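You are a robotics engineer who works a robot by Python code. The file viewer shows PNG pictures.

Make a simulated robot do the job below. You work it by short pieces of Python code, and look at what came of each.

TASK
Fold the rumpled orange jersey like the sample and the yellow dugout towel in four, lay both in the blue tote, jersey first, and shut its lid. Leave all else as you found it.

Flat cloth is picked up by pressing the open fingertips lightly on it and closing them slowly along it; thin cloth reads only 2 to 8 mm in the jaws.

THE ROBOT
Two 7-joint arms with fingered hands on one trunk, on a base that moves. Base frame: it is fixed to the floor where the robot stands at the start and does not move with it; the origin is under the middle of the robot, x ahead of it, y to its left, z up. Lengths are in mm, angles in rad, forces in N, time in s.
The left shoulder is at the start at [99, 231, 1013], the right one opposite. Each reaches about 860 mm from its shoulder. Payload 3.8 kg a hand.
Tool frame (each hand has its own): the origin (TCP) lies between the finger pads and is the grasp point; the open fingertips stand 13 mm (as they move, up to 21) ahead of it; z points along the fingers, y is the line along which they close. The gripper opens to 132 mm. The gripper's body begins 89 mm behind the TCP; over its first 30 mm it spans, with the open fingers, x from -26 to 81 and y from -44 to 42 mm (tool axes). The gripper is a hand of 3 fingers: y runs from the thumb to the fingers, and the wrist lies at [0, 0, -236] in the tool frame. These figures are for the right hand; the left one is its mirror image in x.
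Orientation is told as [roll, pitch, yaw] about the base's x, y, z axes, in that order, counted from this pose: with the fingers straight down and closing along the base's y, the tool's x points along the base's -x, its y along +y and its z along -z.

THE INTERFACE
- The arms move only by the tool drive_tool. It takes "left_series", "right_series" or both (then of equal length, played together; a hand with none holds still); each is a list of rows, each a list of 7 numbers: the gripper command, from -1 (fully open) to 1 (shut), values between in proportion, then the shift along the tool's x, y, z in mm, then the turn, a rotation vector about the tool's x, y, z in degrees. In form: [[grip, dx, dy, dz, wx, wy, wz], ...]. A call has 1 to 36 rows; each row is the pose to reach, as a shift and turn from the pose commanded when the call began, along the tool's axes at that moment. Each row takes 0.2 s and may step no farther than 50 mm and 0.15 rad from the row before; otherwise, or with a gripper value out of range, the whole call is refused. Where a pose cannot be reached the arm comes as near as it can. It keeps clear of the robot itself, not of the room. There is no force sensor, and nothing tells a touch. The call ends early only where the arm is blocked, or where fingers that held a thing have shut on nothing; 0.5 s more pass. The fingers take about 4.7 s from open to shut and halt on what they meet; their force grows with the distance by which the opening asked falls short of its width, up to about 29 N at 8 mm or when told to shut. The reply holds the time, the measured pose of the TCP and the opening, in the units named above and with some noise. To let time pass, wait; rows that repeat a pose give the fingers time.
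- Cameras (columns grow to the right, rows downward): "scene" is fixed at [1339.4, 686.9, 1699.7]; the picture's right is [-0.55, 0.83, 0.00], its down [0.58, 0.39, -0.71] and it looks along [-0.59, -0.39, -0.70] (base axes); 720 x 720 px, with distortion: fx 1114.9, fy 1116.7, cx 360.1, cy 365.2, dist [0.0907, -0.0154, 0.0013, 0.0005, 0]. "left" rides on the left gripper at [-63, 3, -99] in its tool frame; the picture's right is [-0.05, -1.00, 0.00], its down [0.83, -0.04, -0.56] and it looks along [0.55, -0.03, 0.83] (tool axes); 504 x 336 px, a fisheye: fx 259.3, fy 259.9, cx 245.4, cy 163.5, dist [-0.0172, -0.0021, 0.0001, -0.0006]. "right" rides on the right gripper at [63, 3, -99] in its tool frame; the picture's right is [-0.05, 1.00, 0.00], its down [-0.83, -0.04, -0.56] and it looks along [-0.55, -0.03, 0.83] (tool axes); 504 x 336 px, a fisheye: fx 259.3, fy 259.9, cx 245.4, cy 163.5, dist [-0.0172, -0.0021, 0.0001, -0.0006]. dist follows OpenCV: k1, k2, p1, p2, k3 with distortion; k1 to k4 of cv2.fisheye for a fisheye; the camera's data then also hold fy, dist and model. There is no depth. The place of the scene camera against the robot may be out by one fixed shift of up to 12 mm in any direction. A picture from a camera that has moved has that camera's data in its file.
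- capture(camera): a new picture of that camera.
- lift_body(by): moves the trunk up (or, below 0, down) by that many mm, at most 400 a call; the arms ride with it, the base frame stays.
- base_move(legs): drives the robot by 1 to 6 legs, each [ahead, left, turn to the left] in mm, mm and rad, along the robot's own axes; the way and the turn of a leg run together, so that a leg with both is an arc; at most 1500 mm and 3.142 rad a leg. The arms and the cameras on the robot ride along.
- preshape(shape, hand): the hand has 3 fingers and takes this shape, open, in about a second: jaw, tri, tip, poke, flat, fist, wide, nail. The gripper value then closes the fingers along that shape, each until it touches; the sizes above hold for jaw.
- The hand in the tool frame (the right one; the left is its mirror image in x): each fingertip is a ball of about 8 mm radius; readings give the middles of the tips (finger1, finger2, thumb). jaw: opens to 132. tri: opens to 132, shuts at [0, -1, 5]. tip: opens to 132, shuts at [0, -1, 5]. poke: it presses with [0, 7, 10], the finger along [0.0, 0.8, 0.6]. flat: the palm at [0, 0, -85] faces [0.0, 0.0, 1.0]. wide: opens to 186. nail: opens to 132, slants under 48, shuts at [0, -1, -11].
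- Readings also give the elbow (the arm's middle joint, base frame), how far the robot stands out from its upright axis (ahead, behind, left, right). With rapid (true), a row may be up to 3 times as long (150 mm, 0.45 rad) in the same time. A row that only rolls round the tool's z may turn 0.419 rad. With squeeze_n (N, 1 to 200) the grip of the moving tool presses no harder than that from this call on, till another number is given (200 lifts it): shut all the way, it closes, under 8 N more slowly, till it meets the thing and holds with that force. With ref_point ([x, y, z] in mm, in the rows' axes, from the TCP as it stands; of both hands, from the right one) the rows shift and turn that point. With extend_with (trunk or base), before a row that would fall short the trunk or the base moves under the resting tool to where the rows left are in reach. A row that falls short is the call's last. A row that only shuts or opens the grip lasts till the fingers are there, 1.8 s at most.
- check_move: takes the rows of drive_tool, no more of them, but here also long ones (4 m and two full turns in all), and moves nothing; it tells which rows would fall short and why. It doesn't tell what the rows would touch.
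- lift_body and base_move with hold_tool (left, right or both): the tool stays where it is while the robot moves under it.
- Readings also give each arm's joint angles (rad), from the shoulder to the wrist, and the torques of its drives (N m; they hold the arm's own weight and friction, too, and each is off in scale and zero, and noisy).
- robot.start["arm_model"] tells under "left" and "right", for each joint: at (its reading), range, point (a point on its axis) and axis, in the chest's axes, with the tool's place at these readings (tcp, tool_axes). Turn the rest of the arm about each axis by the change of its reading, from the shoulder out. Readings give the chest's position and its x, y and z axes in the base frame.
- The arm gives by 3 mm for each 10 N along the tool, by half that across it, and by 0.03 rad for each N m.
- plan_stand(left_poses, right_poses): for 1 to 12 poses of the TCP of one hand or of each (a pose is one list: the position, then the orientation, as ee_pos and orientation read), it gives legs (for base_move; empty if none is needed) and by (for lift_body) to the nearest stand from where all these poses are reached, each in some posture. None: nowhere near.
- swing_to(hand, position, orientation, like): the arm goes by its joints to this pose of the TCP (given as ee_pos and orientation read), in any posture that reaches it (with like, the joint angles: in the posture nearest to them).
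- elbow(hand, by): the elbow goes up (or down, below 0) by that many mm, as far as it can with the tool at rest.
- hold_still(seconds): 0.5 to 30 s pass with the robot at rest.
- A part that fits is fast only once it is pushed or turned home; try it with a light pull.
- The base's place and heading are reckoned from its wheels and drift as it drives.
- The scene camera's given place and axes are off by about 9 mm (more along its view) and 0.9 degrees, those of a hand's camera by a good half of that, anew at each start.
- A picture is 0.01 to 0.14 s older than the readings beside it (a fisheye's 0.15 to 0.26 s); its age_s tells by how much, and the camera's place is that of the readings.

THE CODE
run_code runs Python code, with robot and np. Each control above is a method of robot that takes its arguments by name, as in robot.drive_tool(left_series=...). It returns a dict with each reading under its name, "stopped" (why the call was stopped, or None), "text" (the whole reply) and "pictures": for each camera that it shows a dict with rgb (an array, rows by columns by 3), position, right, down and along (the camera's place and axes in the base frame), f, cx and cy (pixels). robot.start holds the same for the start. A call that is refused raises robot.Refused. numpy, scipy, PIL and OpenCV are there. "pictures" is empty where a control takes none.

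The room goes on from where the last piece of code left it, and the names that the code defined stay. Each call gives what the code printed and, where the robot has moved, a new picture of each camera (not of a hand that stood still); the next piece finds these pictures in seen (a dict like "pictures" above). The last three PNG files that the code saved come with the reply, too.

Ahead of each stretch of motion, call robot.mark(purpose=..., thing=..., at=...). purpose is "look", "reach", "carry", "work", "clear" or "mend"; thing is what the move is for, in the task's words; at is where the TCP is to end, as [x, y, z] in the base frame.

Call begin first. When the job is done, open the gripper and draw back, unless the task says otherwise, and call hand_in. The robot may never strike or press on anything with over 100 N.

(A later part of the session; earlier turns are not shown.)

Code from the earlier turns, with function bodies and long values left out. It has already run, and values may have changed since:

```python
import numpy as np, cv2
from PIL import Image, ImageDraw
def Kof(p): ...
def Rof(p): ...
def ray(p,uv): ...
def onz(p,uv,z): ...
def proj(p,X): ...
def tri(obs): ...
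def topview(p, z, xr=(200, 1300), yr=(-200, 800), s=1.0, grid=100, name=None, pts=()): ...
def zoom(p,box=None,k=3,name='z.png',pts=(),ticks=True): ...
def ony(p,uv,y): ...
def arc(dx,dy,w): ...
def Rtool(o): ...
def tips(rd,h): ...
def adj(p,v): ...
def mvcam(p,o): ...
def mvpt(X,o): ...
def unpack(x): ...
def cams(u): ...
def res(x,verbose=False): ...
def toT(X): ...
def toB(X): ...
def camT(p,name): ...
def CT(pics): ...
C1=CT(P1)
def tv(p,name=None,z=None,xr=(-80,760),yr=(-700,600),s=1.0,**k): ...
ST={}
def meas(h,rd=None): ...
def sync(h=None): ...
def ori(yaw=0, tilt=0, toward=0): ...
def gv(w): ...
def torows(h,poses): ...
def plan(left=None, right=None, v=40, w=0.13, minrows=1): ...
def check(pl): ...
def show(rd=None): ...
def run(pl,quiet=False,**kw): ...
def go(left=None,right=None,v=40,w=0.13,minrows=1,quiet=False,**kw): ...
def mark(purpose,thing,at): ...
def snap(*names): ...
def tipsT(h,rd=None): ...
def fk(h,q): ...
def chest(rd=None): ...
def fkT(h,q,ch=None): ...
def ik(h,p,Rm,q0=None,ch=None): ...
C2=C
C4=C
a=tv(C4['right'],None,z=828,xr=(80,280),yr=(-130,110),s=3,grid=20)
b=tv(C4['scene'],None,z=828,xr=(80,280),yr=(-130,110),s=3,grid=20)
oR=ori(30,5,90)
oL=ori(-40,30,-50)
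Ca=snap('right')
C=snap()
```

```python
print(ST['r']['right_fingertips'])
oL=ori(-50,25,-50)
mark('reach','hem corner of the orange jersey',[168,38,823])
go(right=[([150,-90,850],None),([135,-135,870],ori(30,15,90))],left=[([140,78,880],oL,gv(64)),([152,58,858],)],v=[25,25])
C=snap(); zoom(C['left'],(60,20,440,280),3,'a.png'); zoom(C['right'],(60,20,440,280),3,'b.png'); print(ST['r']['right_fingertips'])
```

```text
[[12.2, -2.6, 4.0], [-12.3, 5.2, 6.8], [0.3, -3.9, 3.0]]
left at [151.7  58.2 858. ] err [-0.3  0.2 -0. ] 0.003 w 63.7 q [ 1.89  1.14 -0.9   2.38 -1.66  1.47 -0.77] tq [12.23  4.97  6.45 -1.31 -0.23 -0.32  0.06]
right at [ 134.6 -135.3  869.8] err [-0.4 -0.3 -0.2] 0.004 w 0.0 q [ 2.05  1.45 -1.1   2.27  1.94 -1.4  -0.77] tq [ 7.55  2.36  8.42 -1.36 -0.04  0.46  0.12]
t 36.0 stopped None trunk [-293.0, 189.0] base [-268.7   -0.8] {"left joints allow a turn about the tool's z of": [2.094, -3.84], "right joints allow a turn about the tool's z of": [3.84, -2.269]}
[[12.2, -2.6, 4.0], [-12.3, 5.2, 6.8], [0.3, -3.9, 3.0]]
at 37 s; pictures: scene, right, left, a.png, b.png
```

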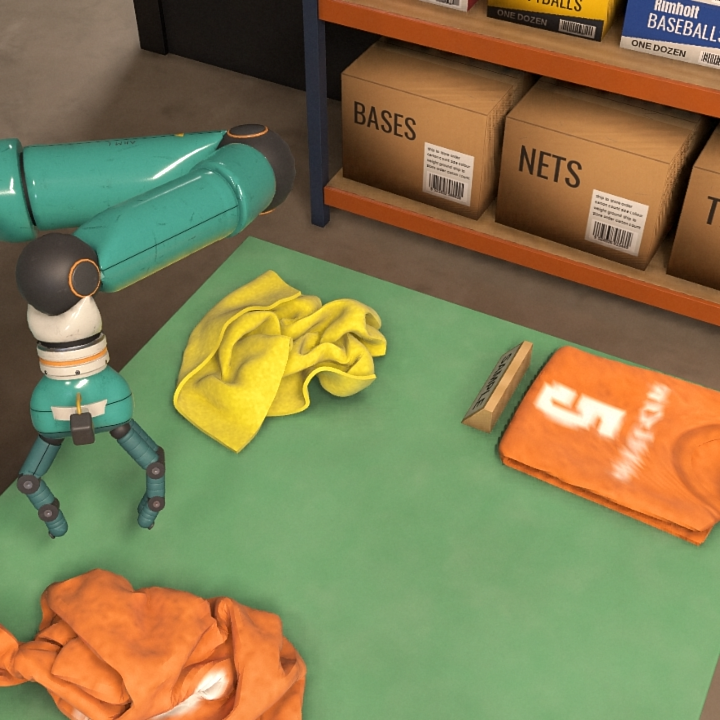

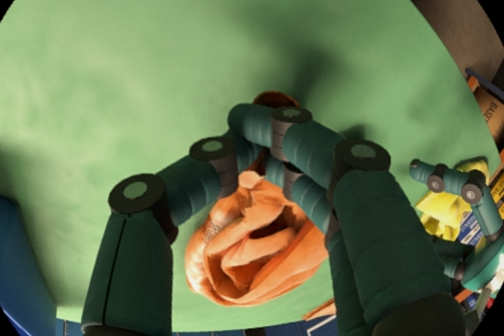

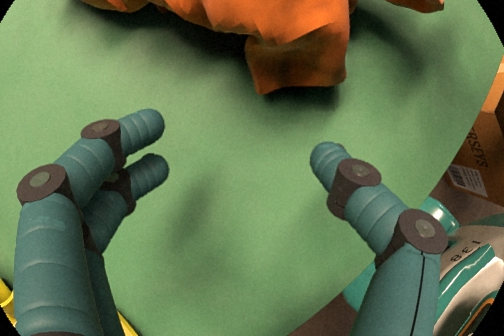

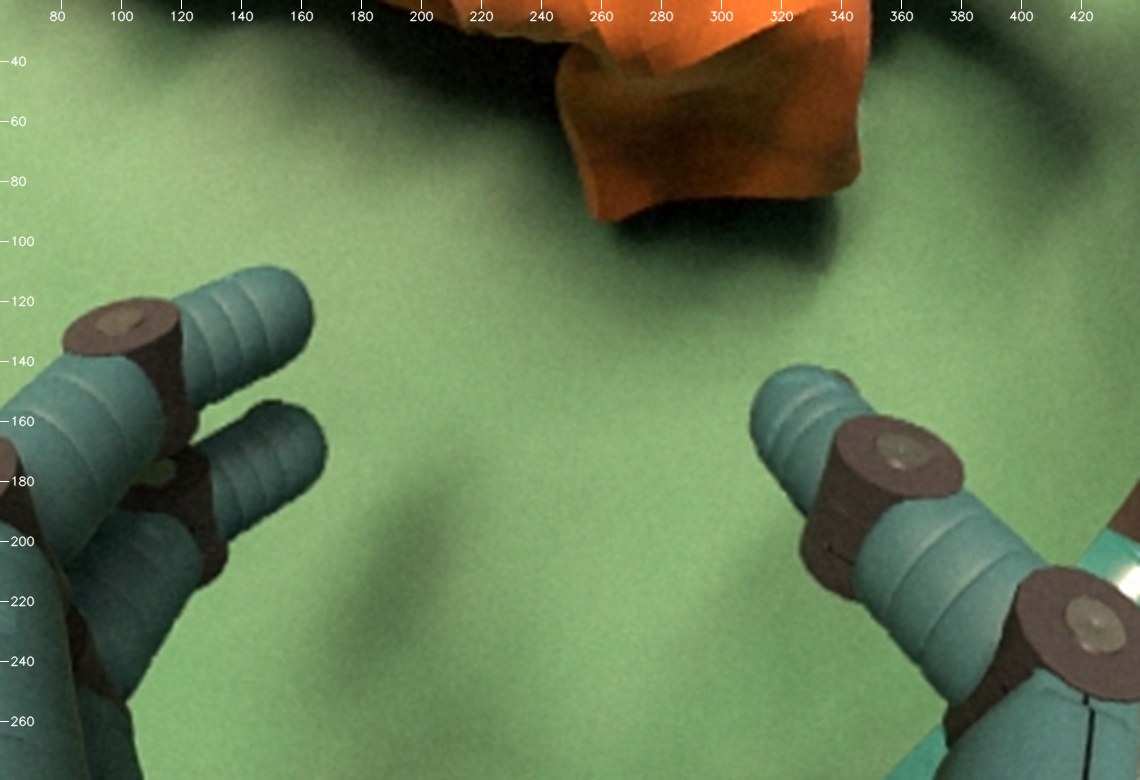

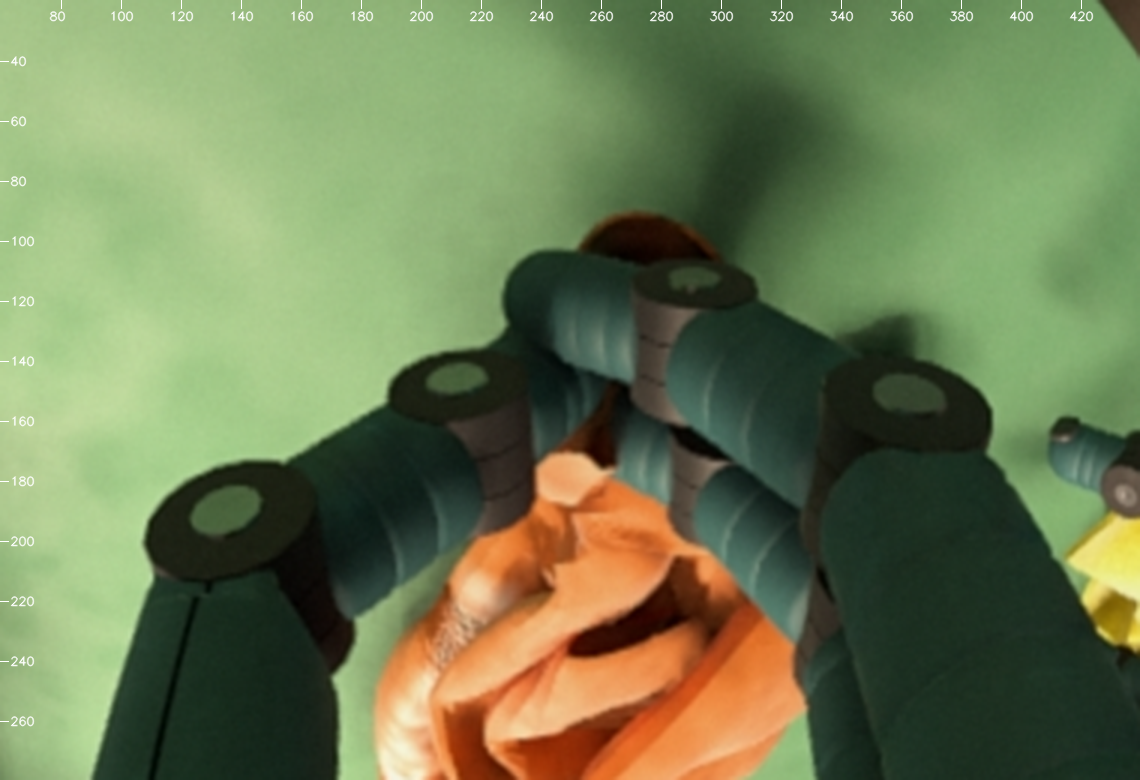

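```python
C5=C
for z in(808,820,835): print(z,onz(C['left'],[(260,93),(346,78),(246,48),(340,25),(300,45)],z))
print(tri([(C['left'],(346,78)),(C['scene'],(50,589))]),tri([(C['left'],(281,46)),(C['scene'],(98,569))]))
zoom(C['scene'],(0,500,260,720),5,'a.png',pts=[onz(C['left'],(260,93),808),onz(C['left'],(346,78),820)])
```

```text
808 [[164.4  23.8 808. ]
 [131.5 -24.3 808. ]
 [190.4   8.5 808. ]
 [158.8 -50.3 808. ]
 [167.7 -17.5 808. ]]
820 [[164.1  25.4 820. ]
 [133.7 -19.  820. ]
 [188.2  11.3 820. ]
 [159.  -43.1 820. ]
 [167.2 -12.8 820. ]]
835 [[163.8  27.5 835. ]
 [136.5 -12.4 835. ]
 [185.4  14.9 835. ]
 [159.2 -34.  835. ]
 [166.5  -6.8 835. ]]
(array([135.3, -15.3, 828.5]), [0.0, 0.0]) (array([173.3,   8.9, 853.1]), [2.4, 2.4])
at 37 s; pictures: a.png
```

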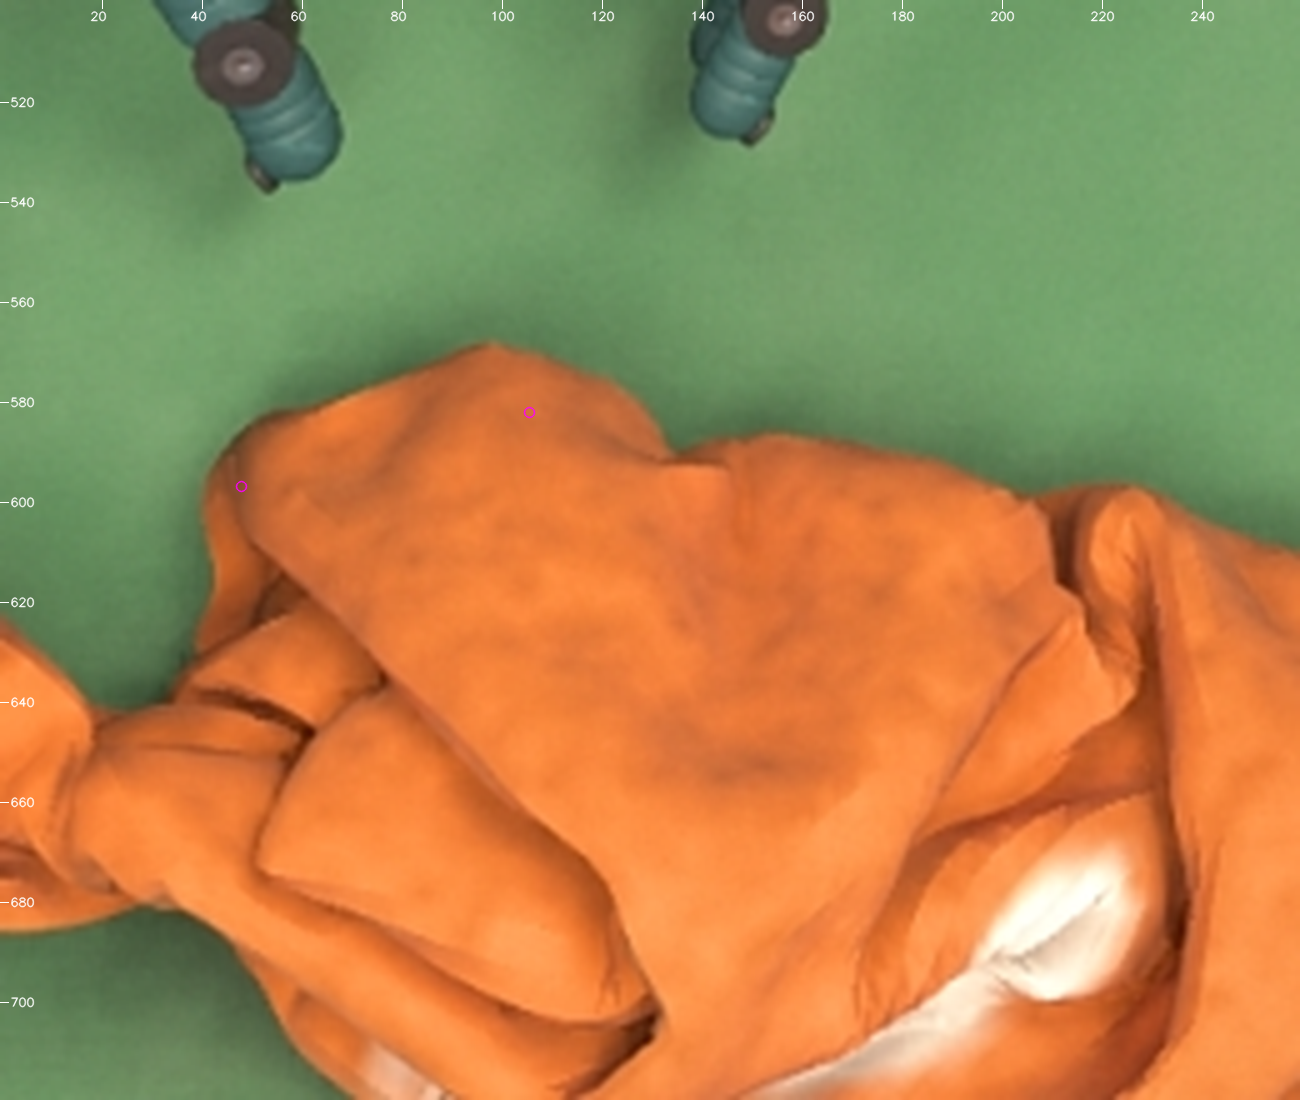

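```python
oL=ori(-36,25,-45)
mark('reach','hem corner of the orange jersey',[158,-2,823])
go(left=[([146,14,850],oL),([158,-2,823],)],v=[25,20],quiet=True)
Ca=snap('left')
go(left=[(None,None,1.0)],minrows=2)
C=snap('left')
Image.fromarray(np.vstack([zoom(Ca['left'],(60,40,440,280),2.5,None),zoom(C['left'],(60,40,440,280),2.5,None)])).save('a.png'); print(ST['r']['left_fingertips'])
```

```text
left at [157.9  -1.8 822.4] err [-0.1  0.2 -0.6] 0.005 w 0.0 q [ 1.92  0.89 -1.04  2.29 -1.86  1.52 -0.41] tq [13.56  4.01  6.66 -0.79 -0.28 -0.27  0.03]
right at [ 134.8 -135.4  869.5] err [-0.2 -0.4 -0.5] 0.003 w 0.0 q [ 2.05  1.45 -1.1   2.27  1.94 -1.4  -0.77] tq [ 7.72  2.45  8.39 -1.29  0.    0.38  0.09]
t 42.2 stopped None trunk [-293.0, 189.0] base [-268.7   -0.9] {"left joints allow a turn about the tool's z of": [2.618, -3.491]}
[[-12.5, 8.8, 6.1], [12.4, 5.7, 5.8], [0.5, -9.4, 5.0]]
at 42 s; pictures: scene, left, a.png
```

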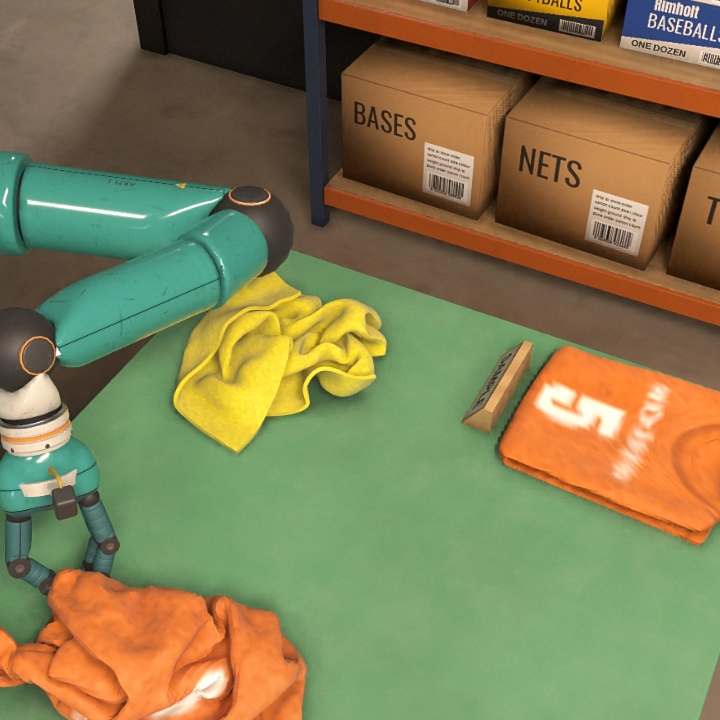

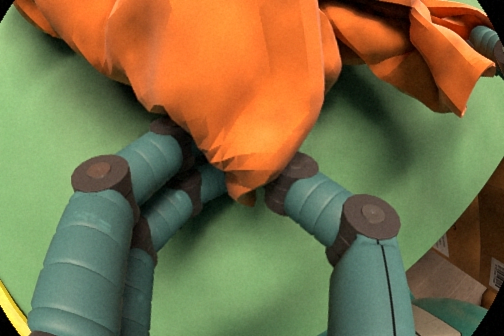

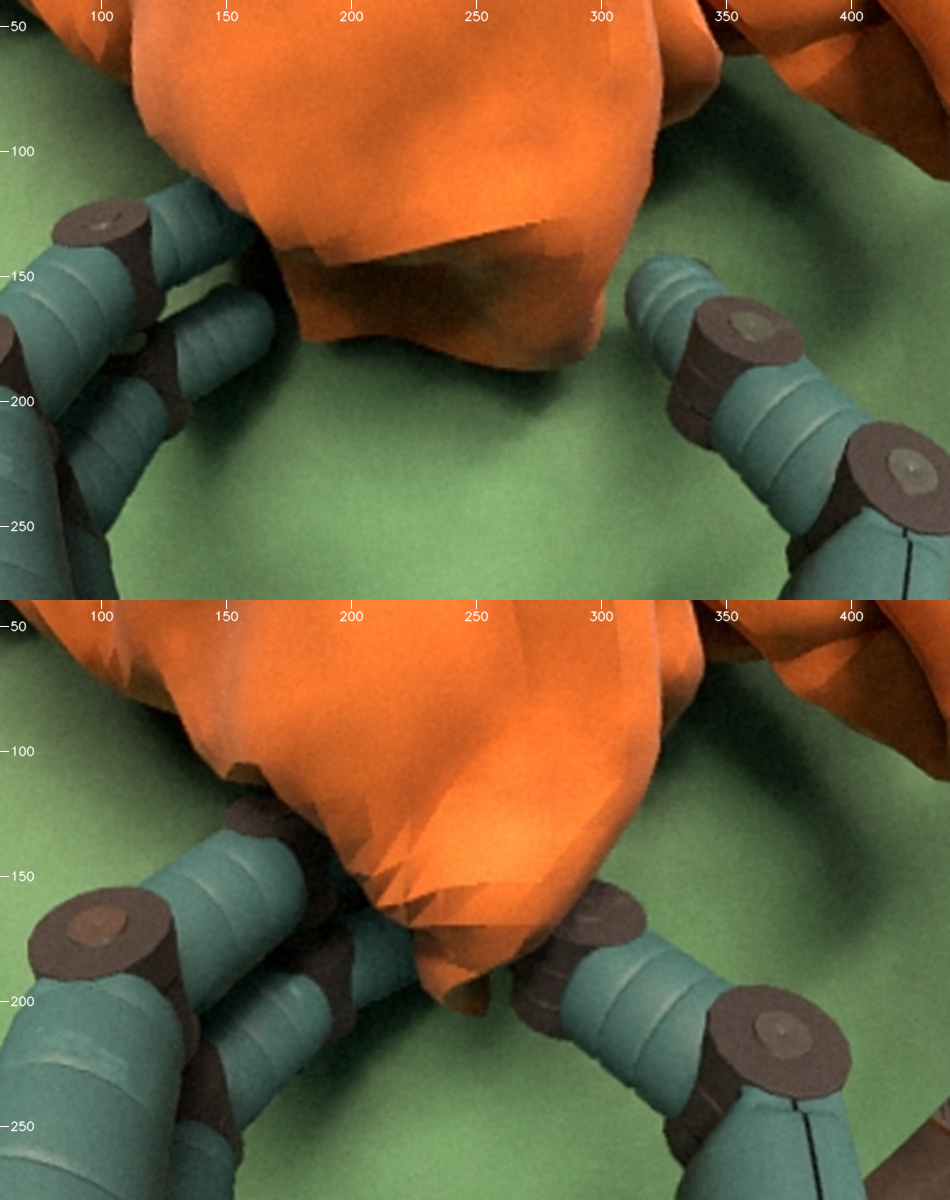

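```python
pl=plan(left=[([165,10,900],None),([240,130,1080],ori(-25,35,-40)),([300,200,1230],ori(-20,50,-30))],right=[([150,-135,920],None),([240,-140,1080],ori(25,35,50)),([300,-140,1230],ori(20,50,30))],v=[30,40,40])
print(check(pl))
mark('work','orange jersey: lift and spread it',[300,200,1230])
run(pl)
C=snap(); zoom(C['scene'],(0,100,520,720),2,'a.png'); zoom(C['left'],None,2,'b.png'); zoom(C['right'],None,2,'c.png'); print(ST['r']['left_fingertips'],ST['r']['right_fingertips'])
```

```text
every row is in reach
left fingertips at the last pose, as now bent (base frame): [[734.0, 275.0, 1234.0], [735.0, 258.0, 1216.0], [751.0, 261.0, 1228.0]]
right fingertips at the last pose, as now bent (base frame): [[1081.0, 294.0, 1218.0], [1068.0, 307.0, 1235.0], [1079.0, 302.0, 1227.0]]
left at [ 299.9  199.9 1230. ] err [-0.1 -0.1 -0. ] 0.005 w 0.0 q [ 2.39  1.25 -0.62  1.5  -1.56  1.74 -1.04] tq [11.83  2.3   5.36 -1.52 -0.35 -0.88  0.04]
right at [ 300.2 -140.  1229.8] err [ 0.2 -0.  -0.2] 0.003 w 0.0 q [ 2.6   1.27 -0.96  1.54  1.68 -1.57 -0.92] tq [ 8.25 -0.69  7.42 -1.47 -0.31  1.01  0.06]
t 45.3 stopped None trunk [-293.0, 189.0] base [-268.7   -0.9] {"left joints allow a turn about the tool's z of": [1.92, -4.014], "right joints allow a turn about the tool's z of": [3.84, -2.094]}
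[[-12.5, 7.9, 5.9], [12.4, 5.7, 5.8], [-0.2, -8.8, 3.6]] [[12.2, -2.6, 4.0], [-12.3, 5.2, 6.8], [0.3, -3.9, 3.0]]
at 46 s; pictures: scene, right, left, a.png, b.png, c.png
```

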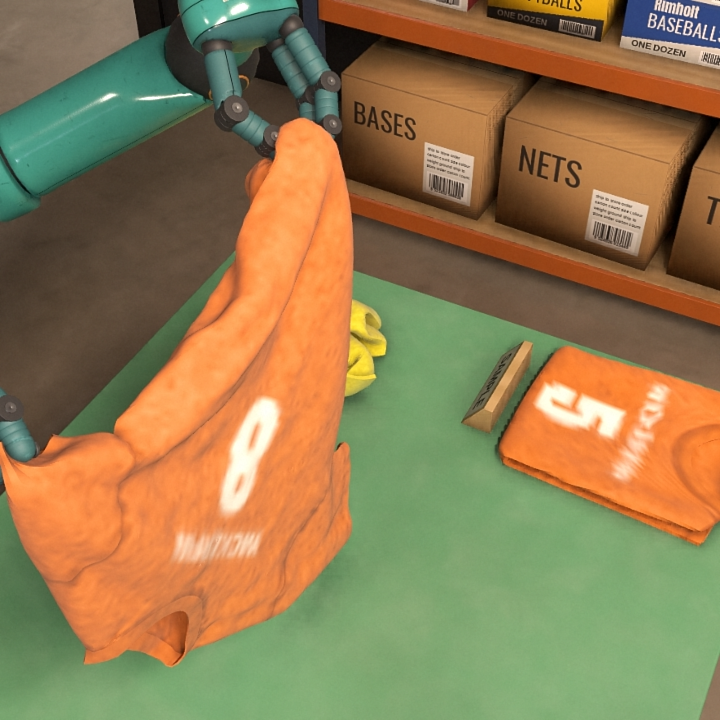

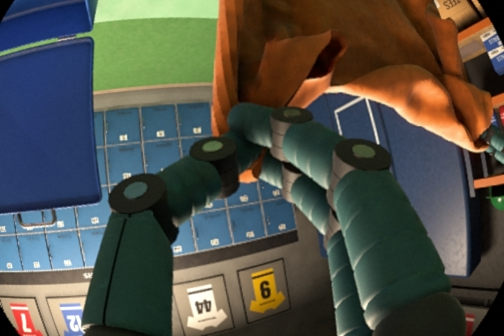

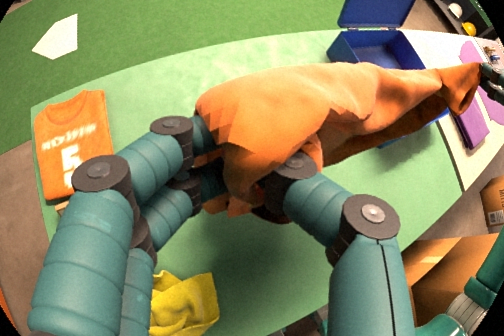

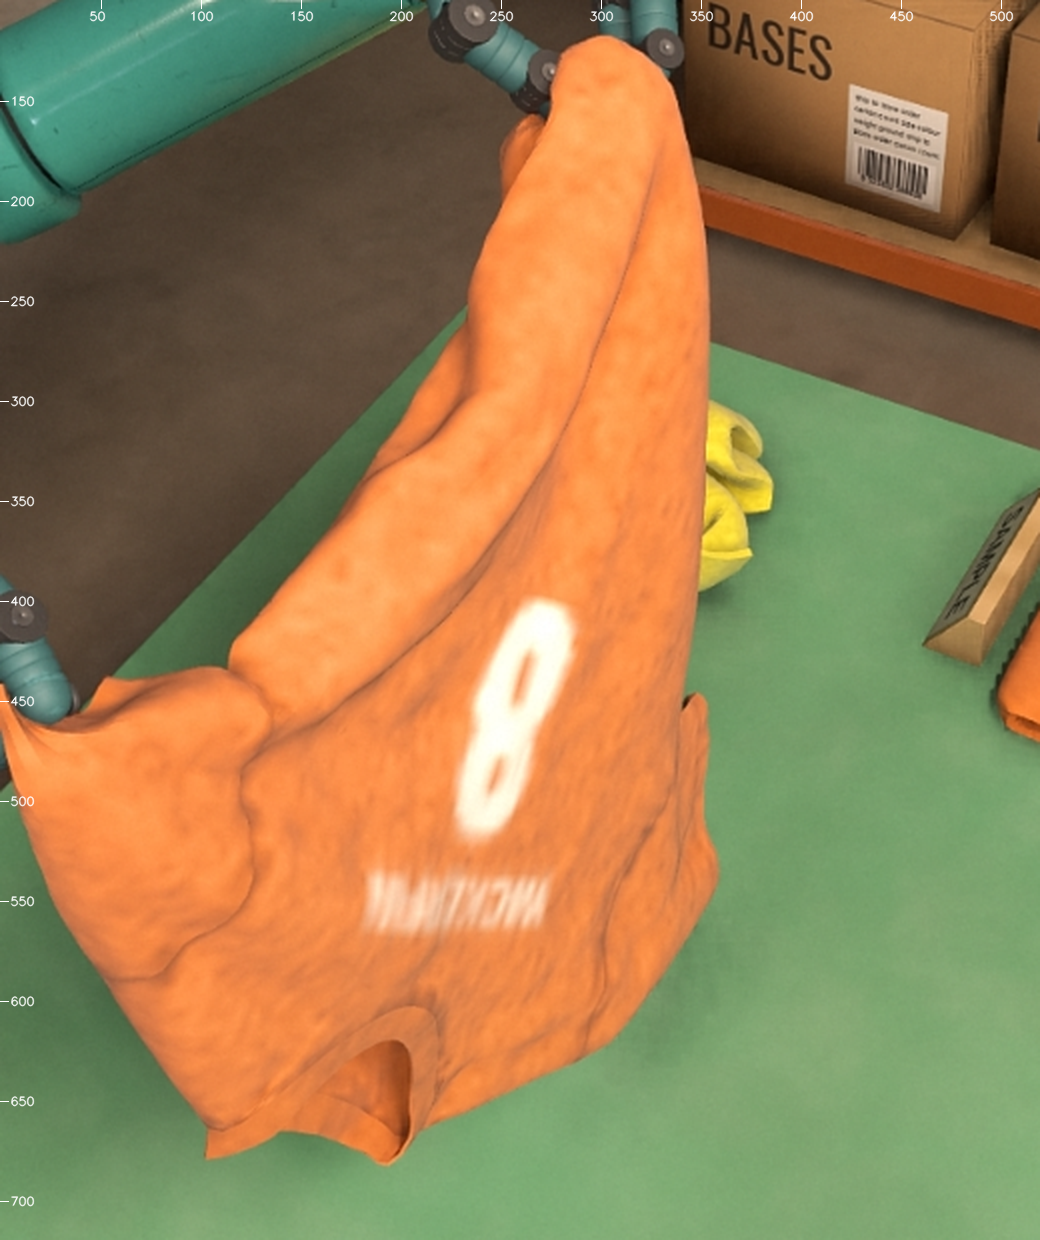

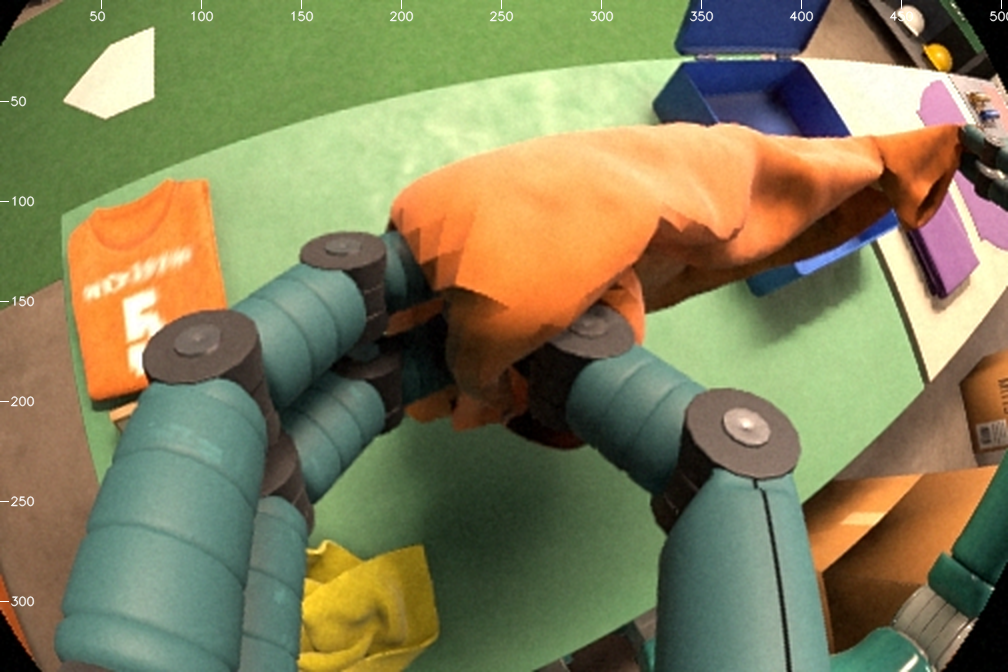

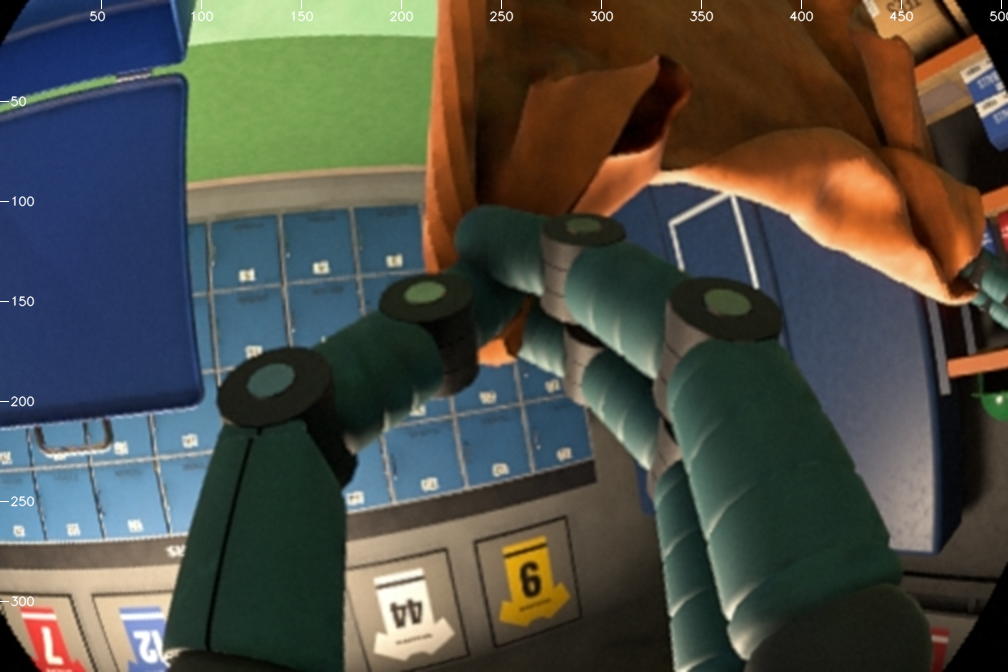

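```python
C6=C
for X in (120,80,40):
  for t in (50,65):
    print(X,t,check(plan(left=[([X,195,1240],ori(-20,t,-25))],right=[([X+10,-195,1330],ori(20,t+5,25))])).split('\n')[0], [ (np.round(ik(h,p,o)[0],2).tolist(),round(ik(h,p,o)[1],1)) for h,p,o in (('left',[X,195,1240],ori(-20,t,-25)),('right',[X+10,-195,1330],ori(20,t+5,25)))])
for X in (500,550,600):
  for t in (30,45):
    print(X,t,check(plan(left=[([X-95,195,825],ori(-20,t,-25))],right=[([X,-195,825],ori(20,t,15))])).split('\n')[0])
# tote measures
print(tri([(C6['left'],(342,31)),(C6['right'],(93,17))]), tri([(C6['left'],(326,52)),(C1['right'],(151,272)),(C2['left'],(358,286))]))
print(tri([(C6['left'],(378,148)),(C2['left'],(244,292))]))
zoom(C6['left'],(300,0,504,200),6,'a.png')
```

```text
120 50 every row is in reach [([2.59, 1.4, -0.53, 1.91, -1.28, 1.95, -0.62], np.float64(0.0)), ([2.95, 1.37, -0.85, 1.62, 1.81, -1.91, -0.8], np.float64(0.0))]
120 65 every row is in reach [([2.42, 1.56, -0.37, 2.13, -1.37, 1.7, -0.59], np.float64(0.0)), ([2.84, 1.53, -0.75, 1.88, 1.73, -1.67, -0.73], np.float64(0.0))]
80 50 every row is in reach [([2.67, 1.42, -0.52, 1.96, -1.18, 1.98, -0.53], np.float64(0.0)), ([2.97, 1.36, -0.76, 1.66, 1.85, -2.0, -0.7], np.float64(0.0))]
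80 65 every row is in reach [([2.52, 1.58, -0.36, 2.17, -1.28, 1.76, -0.52], np.float64(0.0)), ([2.91, 1.53, -0.73, 1.91, 1.78, -1.74, -0.66], np.float64(0.0))]
40 50 right hand would fall short: row 7 (row 7: joint 1, 6 at its end (1 is at the shoulder); short by 25.0 mm and 0.017 rad; another posture of the arm reaches the last pose; with extend_with the robot looks for a place from which the rows are in reach) [([2.78, 1.44, -0.53, 2.0, -1.08, 2.01, -0.44], np.float64(0.0)), ([2.97, 1.39, -0.68, 1.75, 1.92, -2.01, -0.62], np.float64(16.0))]
40 65 every row is in reach [([2.64, 1.58, -0.37, 2.2, -1.18, 1.82, -0.43], np.float64(0.0)), ([2.97, 1.51, -0.67, 1.93, 1.84, -1.84, -0.58], np.float64(0.0))]
500 30 every row is in reach
500 45 every row is in reach
550 30 every row is in reach
550 45 every row is in reach
600 30 right hand would fall short: row 12, 13 (row 12: the arm is stretched; short by 5.0 mm and 0.0 rad; no clear posture reaches the last pose from here; it does with the base 100.0 mm ahead and 0.0 to the left; it does with the tool turned by [0.471, 0.227, 0.017] rad about the base axes; with extend_with the robot looks for a place from which the rows are in reach)
600 45 every row is in reach
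(array([ 615.5, -284.6,  881.6]), [16.5, 16.5]) (array([ 617. , -287.7,  801.9]), [11.8, 5.6, 8.9])
(array([ 295.5, -249.6,  836.9]), [4.3, 4.3])
at 48 s; pictures: scene, a.png
```

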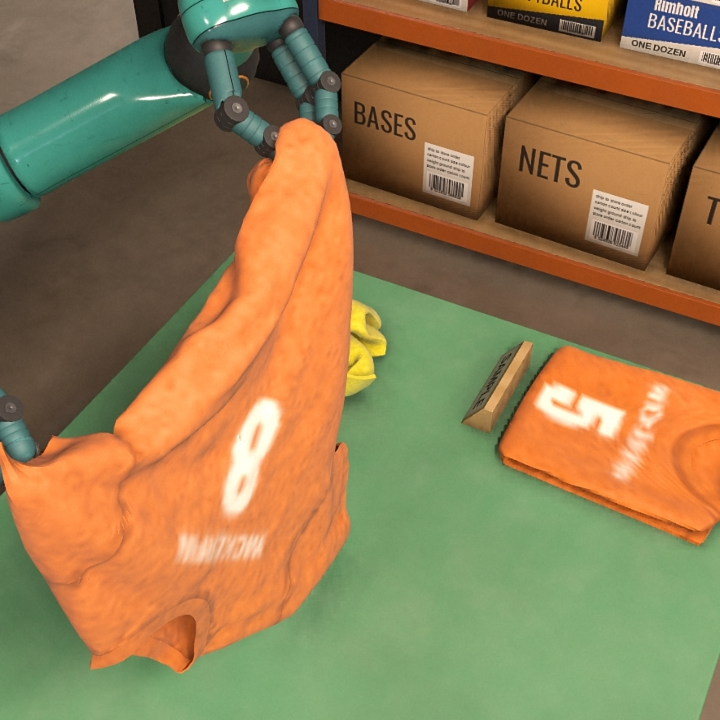

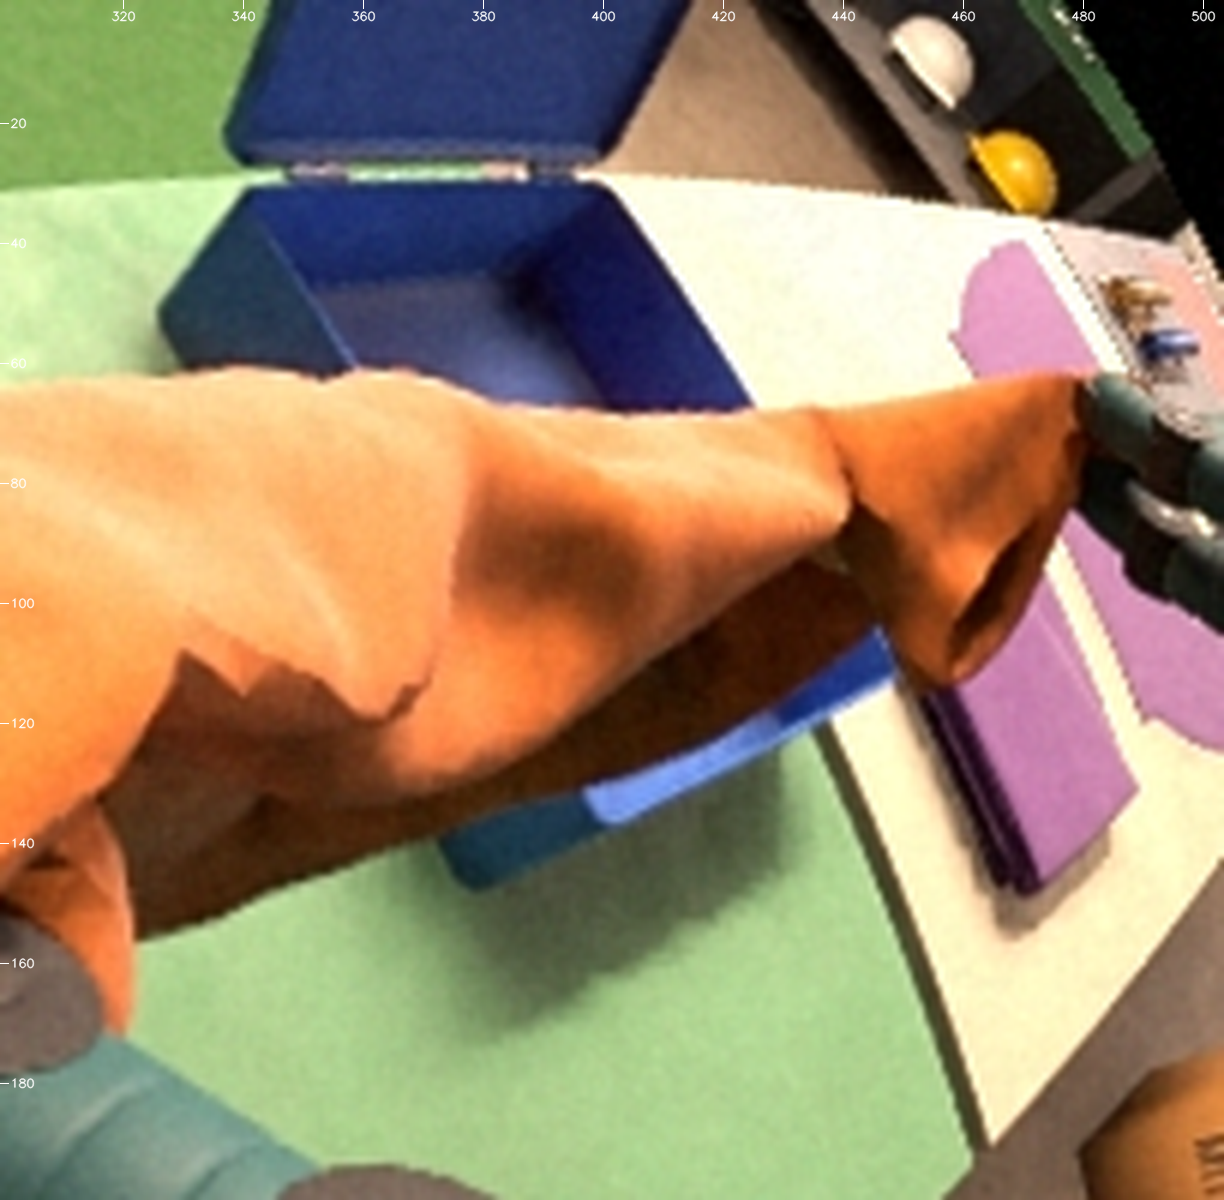

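```python
pl=plan(left=[([220,195,1255],ori(-20,57,-27)),([70,195,1245],ori(-20,65,-25))],right=[([230,-175,1320],ori(20,62,27)),([78,-195,1335],ori(20,70,25))],v=35)
print(check(pl))
mark('work','orange jersey: stretch it for laying flat',[70,195,1245])
run(pl)
C=snap(); zoom(C['scene'],(0,0,420,720),2,'a.png'); zoom(C['left'],None,2,'b.png'); zoom(C['right'],None,2,'c.png'); print(ST['r']['left_fingertips'],ST['r']['right_fingertips'])
```

```text
every row is in reach
left fingertips at the last pose, as now bent (base frame): [[765.0, 45.0, 1253.0], [766.0, 34.0, 1231.0], [780.0, 33.0, 1244.0]]
right fingertips at the last pose, as now bent (base frame): [[1158.0, 83.0, 1322.0], [1148.0, 90.0, 1344.0], [1159.0, 88.0, 1333.0]]
left at [  69.7  194.7 1244.8] err [-0.3 -0.3 -0.2] 0.003 w 0.0 q [ 2.54  1.55 -0.34  2.17 -1.27  1.8  -0.49] tq [ 5.03 -1.14  1.72 -5.44 -0.71 -0.27  0.02]
right at [  77.8 -195.3 1334.7] err [-0.2 -0.3 -0.3] 0.003 w 0.0 q [ 2.84  1.47 -0.58  1.9   1.76 -1.84 -0.63] tq [ 3.82 -5.04  2.59 -3.1  -0.6   0.56  0.09]
t 49.8 stopped None trunk [-293.0, 189.0] base [-268.7   -0.8] {"left joints allow a turn about the tool's z of": [2.443, -3.491], "right joints allow a turn about the tool's z of": [3.665, -2.269]}
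[[-12.5, 7.9, 5.9], [12.4, 5.7, 5.8], [-0.2, -8.8, 3.6]] [[12.2, -2.6, 4.0], [-12.4, 4.4, 7.2], [-0.1, -3.4, 4.0]]
at 50 s; pictures: scene, right, left, a.png, b.png, c.png
```

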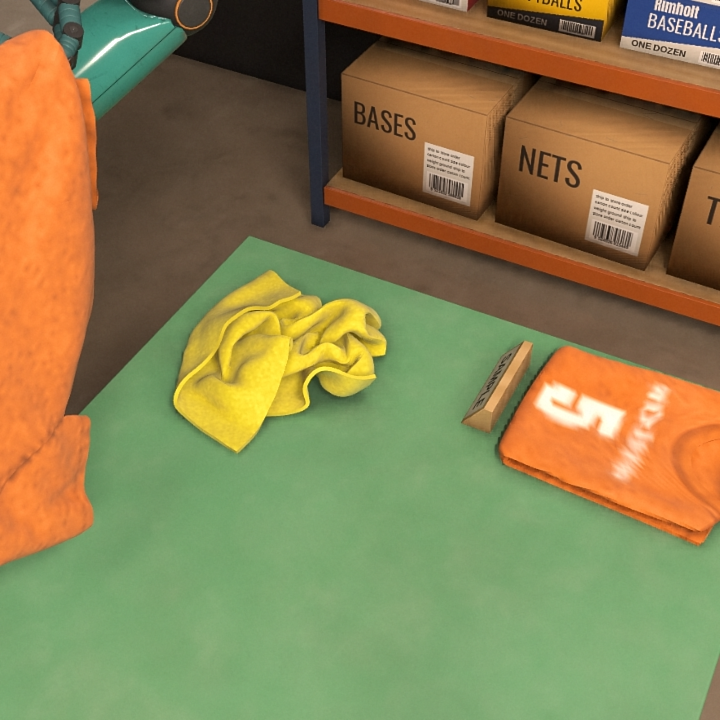

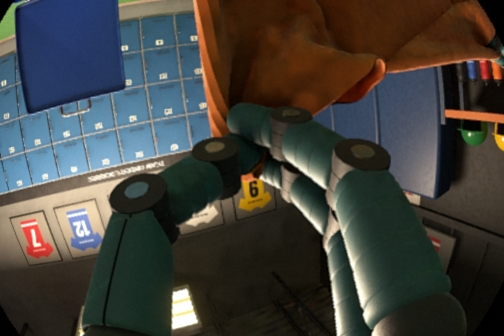

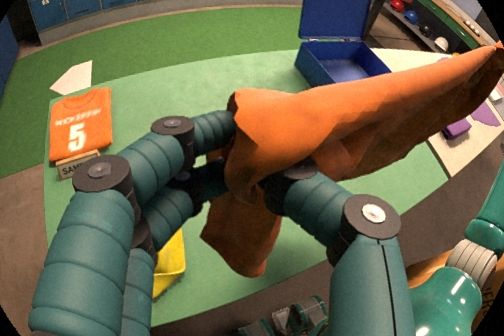

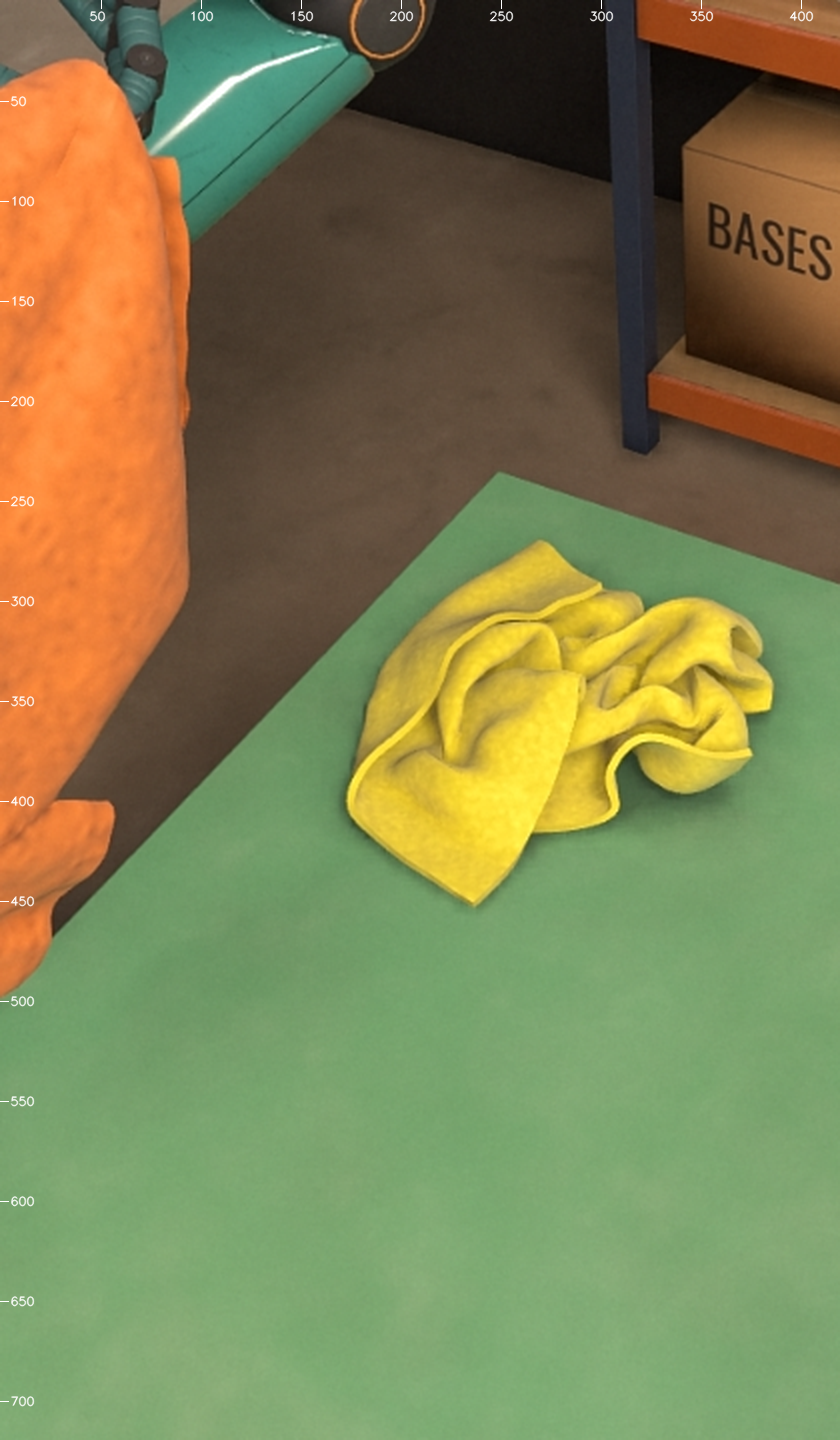

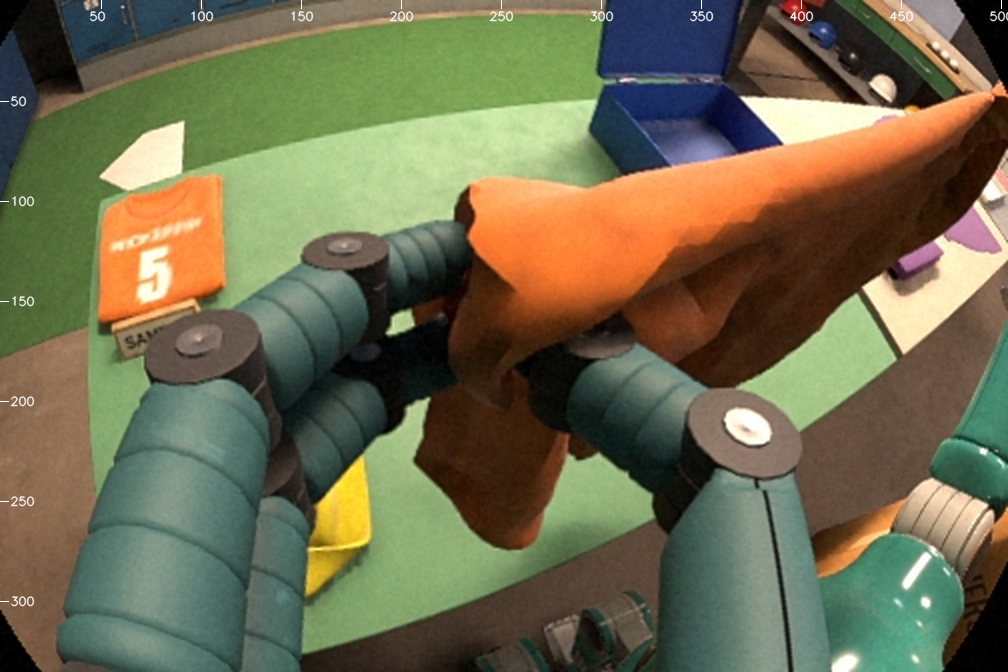

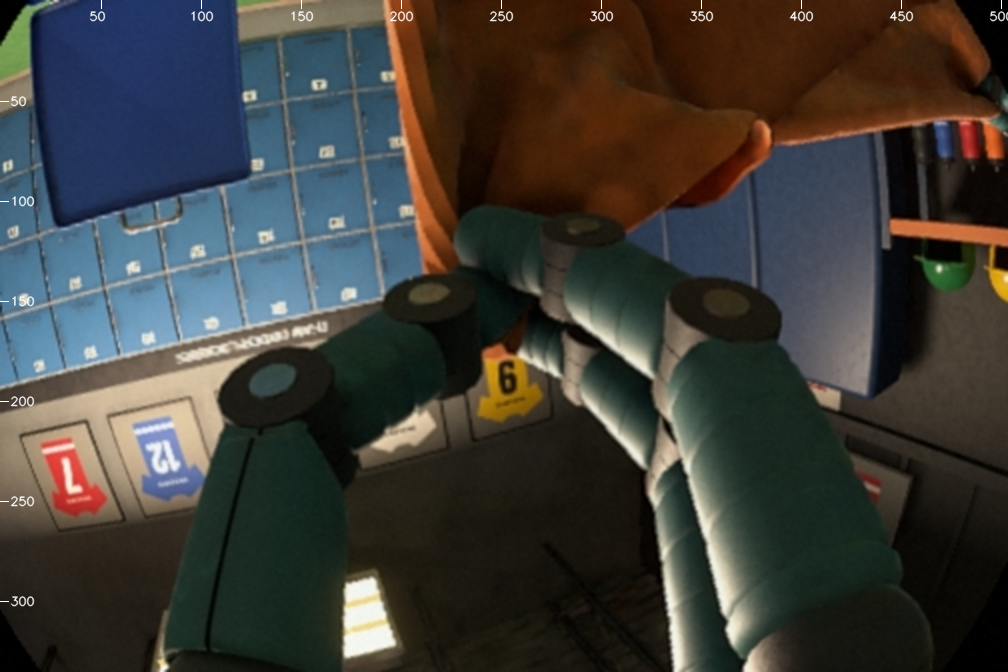

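```python
pl=plan(left=[([72,195,1175],None),([250,195,985],ori(-20,55,-25)),([400,195,860],ori(-20,42,-22)),([460,195,832],ori(-20,38,-20))],
        right=[([80,-195,1262],None),([305,-195,1030],ori(20,58,20)),([485,-195,872],ori(20,45,15)),([550,-195,832],ori(20,42,15))],v=[30,35,35,25])
print(check(pl))
mark('work','orange jersey: lay it flat, face down',[460,195,832])
run(pl)
C=snap(); zoom(C['scene'],(0,300,560,720),2.5,'a.png'); zoom(C['left'],None,2,'b.png'); zoom(C['right'],None,2,'c.png'); print(ST['r']['left_fingertips'],ST['r']['right_fingertips'])
```

```text
left hand would fall short: row 21, 22 (row 21: joint 2 at its end (1 is at the shoulder); short by 11.0 mm and 0.017 rad; another posture of the arm reaches the last pose; with extend_with the robot looks for a place from which the rows are in reach)
left fingertips at the last pose, as now bent (base frame): [[722.0, 434.0, 835.0], [719.0, 415.0, 820.0], [736.0, 420.0, 829.0]]
right fingertips at the last pose, as now bent (base frame): [[1111.0, 548.0, 822.0], [1095.0, 563.0, 834.0], [1105.0, 555.0, 830.0]]
left at [431.9 194.9 843.2] err [-28.1  -0.1  11.2] 0.033 w 0.0 q [-0.9   2.56  1.48  1.47 -1.65  0.77 -1.02] tq [13.81 -3.66  6.96 -2.96 -0.39 -0.4   0.1 ]
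right at [ 530.1 -195.1  842.4] err [-19.9  -0.1  10.4] 0.018 w 0.0 q [ 1.94  1.04 -1.18  1.23  1.25 -0.93 -1.19] tq [12.48  6.21  9.36 -0.74 -0.45  0.64  0.07]
t 58.3 stopped None trunk [-293.0, 189.0] base [-268.7   -0.9] {'left hand out of reach, approached as far as the arm can': 'row 21 (row 21: joint 2 at its end (1 is at the shoulder); short by 11.0 mm and 0.017 rad)', "left joints allow a turn about the tool's z of": [1.92, -4.014], "right joints allow a turn about the tool's z of": [5.585, -1.745]}
clock: 58.3
left_ee_pos: [730.0, 391.6, 843.2]
left_orientation: [-0.013, -0.695, 1.341]
left_grip_width: 0.0
left_shape: jaw
left_fingertips: [[-12.4, 6.9, 6.3], [11.7, 5.6, 4.5], [-0.2, -8.8, 3.6]]
left_joint angles: [-0.902, 2.562, 1.475, 1.47, -1.646, 0.766, -1.025]
left_joint torques: [13.81, -3.66, 6.96, -2.96, -0.39, -0.4, 0.1]
left_elbow: [546.0, -11.9, 1068.0]
left hand out of reach, approached as far as the arm can: row 21 (row 21: joint 2 at its end (1 is at the shoulder); short by 11.0 mm and 0.017 rad)
right_ee_pos: [1106.7, 532.6, 842.4]
right_orientation: [-0.08, -0.747, 2.065]
right_grip_width: 0.0
right_shape: jaw
right_fingertips: [[12.0, -4.1, 3.4], [-12.1, 5.3, 6.6], [-0.6, -0.3, 1.8]]
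right_joint angles: [1.941, 1.044, -1.18, 1.232, 1.248, -0.932, -1.192]
right_joint torques: [12.48, 6.21, 9.36, -0.74, -0.45, 0.64, 0.07]
right_elbow: [1345.9, 144.0, 998.9]
left joints allow a turn about the tool's z of: [1.92, -4.014]
right joints allow a turn about the tool's z of: [5.585, -1.745]
trunk travel left (down, up): [-293.0, 189.0]
robot x, y, heading: [1002.4, -282.9, 1.691]
stands out: [820.0, 290.0, 500.0, 460.0]
chest position: [994.0, -229.1, 994.3]
chest axes: [[-0.0993, 0.8329, -0.5444], [-0.993, -0.1184, 0.0], [-0.0644, 0.5406, 0.8388]]
Traceback (most recent call last):
  File "code31", line 6, in <module>
    run(pl)
    ~~~^^^^
RuntimeError: stopped or short
at 58 s; pictures: scene, right, left
```

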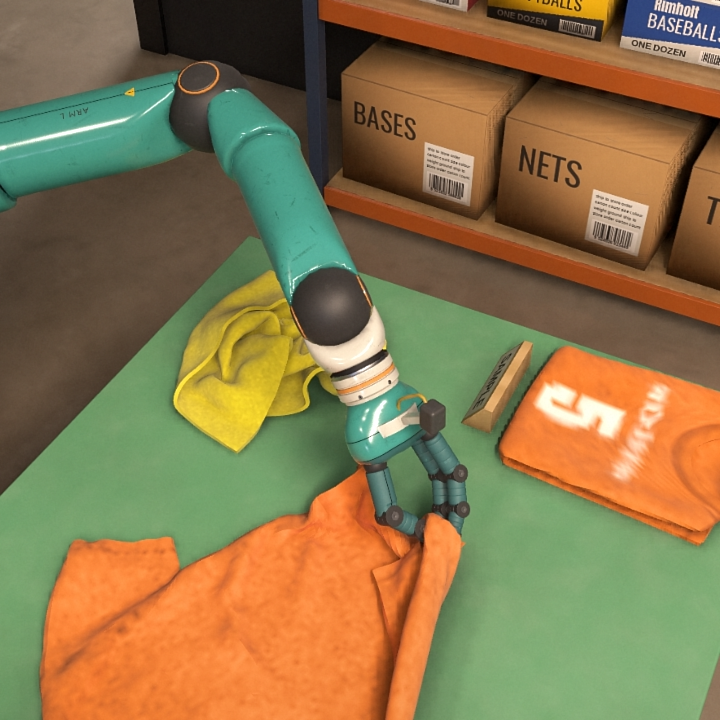

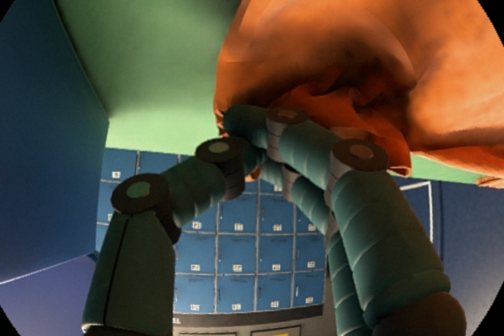

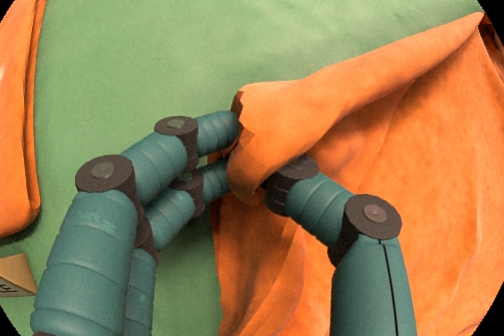

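```python
_run=run
def run(pl,quiet=False,force=False,**kw):
    if not force and not kw.get('extend_with'):
        t=check(pl)
        if not t.startswith('every row is in reach'):
            print(t); raise RuntimeError('check failed, nothing moved')
    return _run(pl,quiet,**kw)
C=snap(); C7=C
tv(C['scene'],'a.png',xr=(-20,700),yr=(-330,400),s=1.4,grid=50); tv(C['left'],'b.png',xr=(-20,700),yr=(-330,400),s=1.4,grid=50)
zoom(C['scene'],(20,440,500,720),3,'c.png')
```

```text
at 59 s; pictures: a.png, b.png, c.png
```

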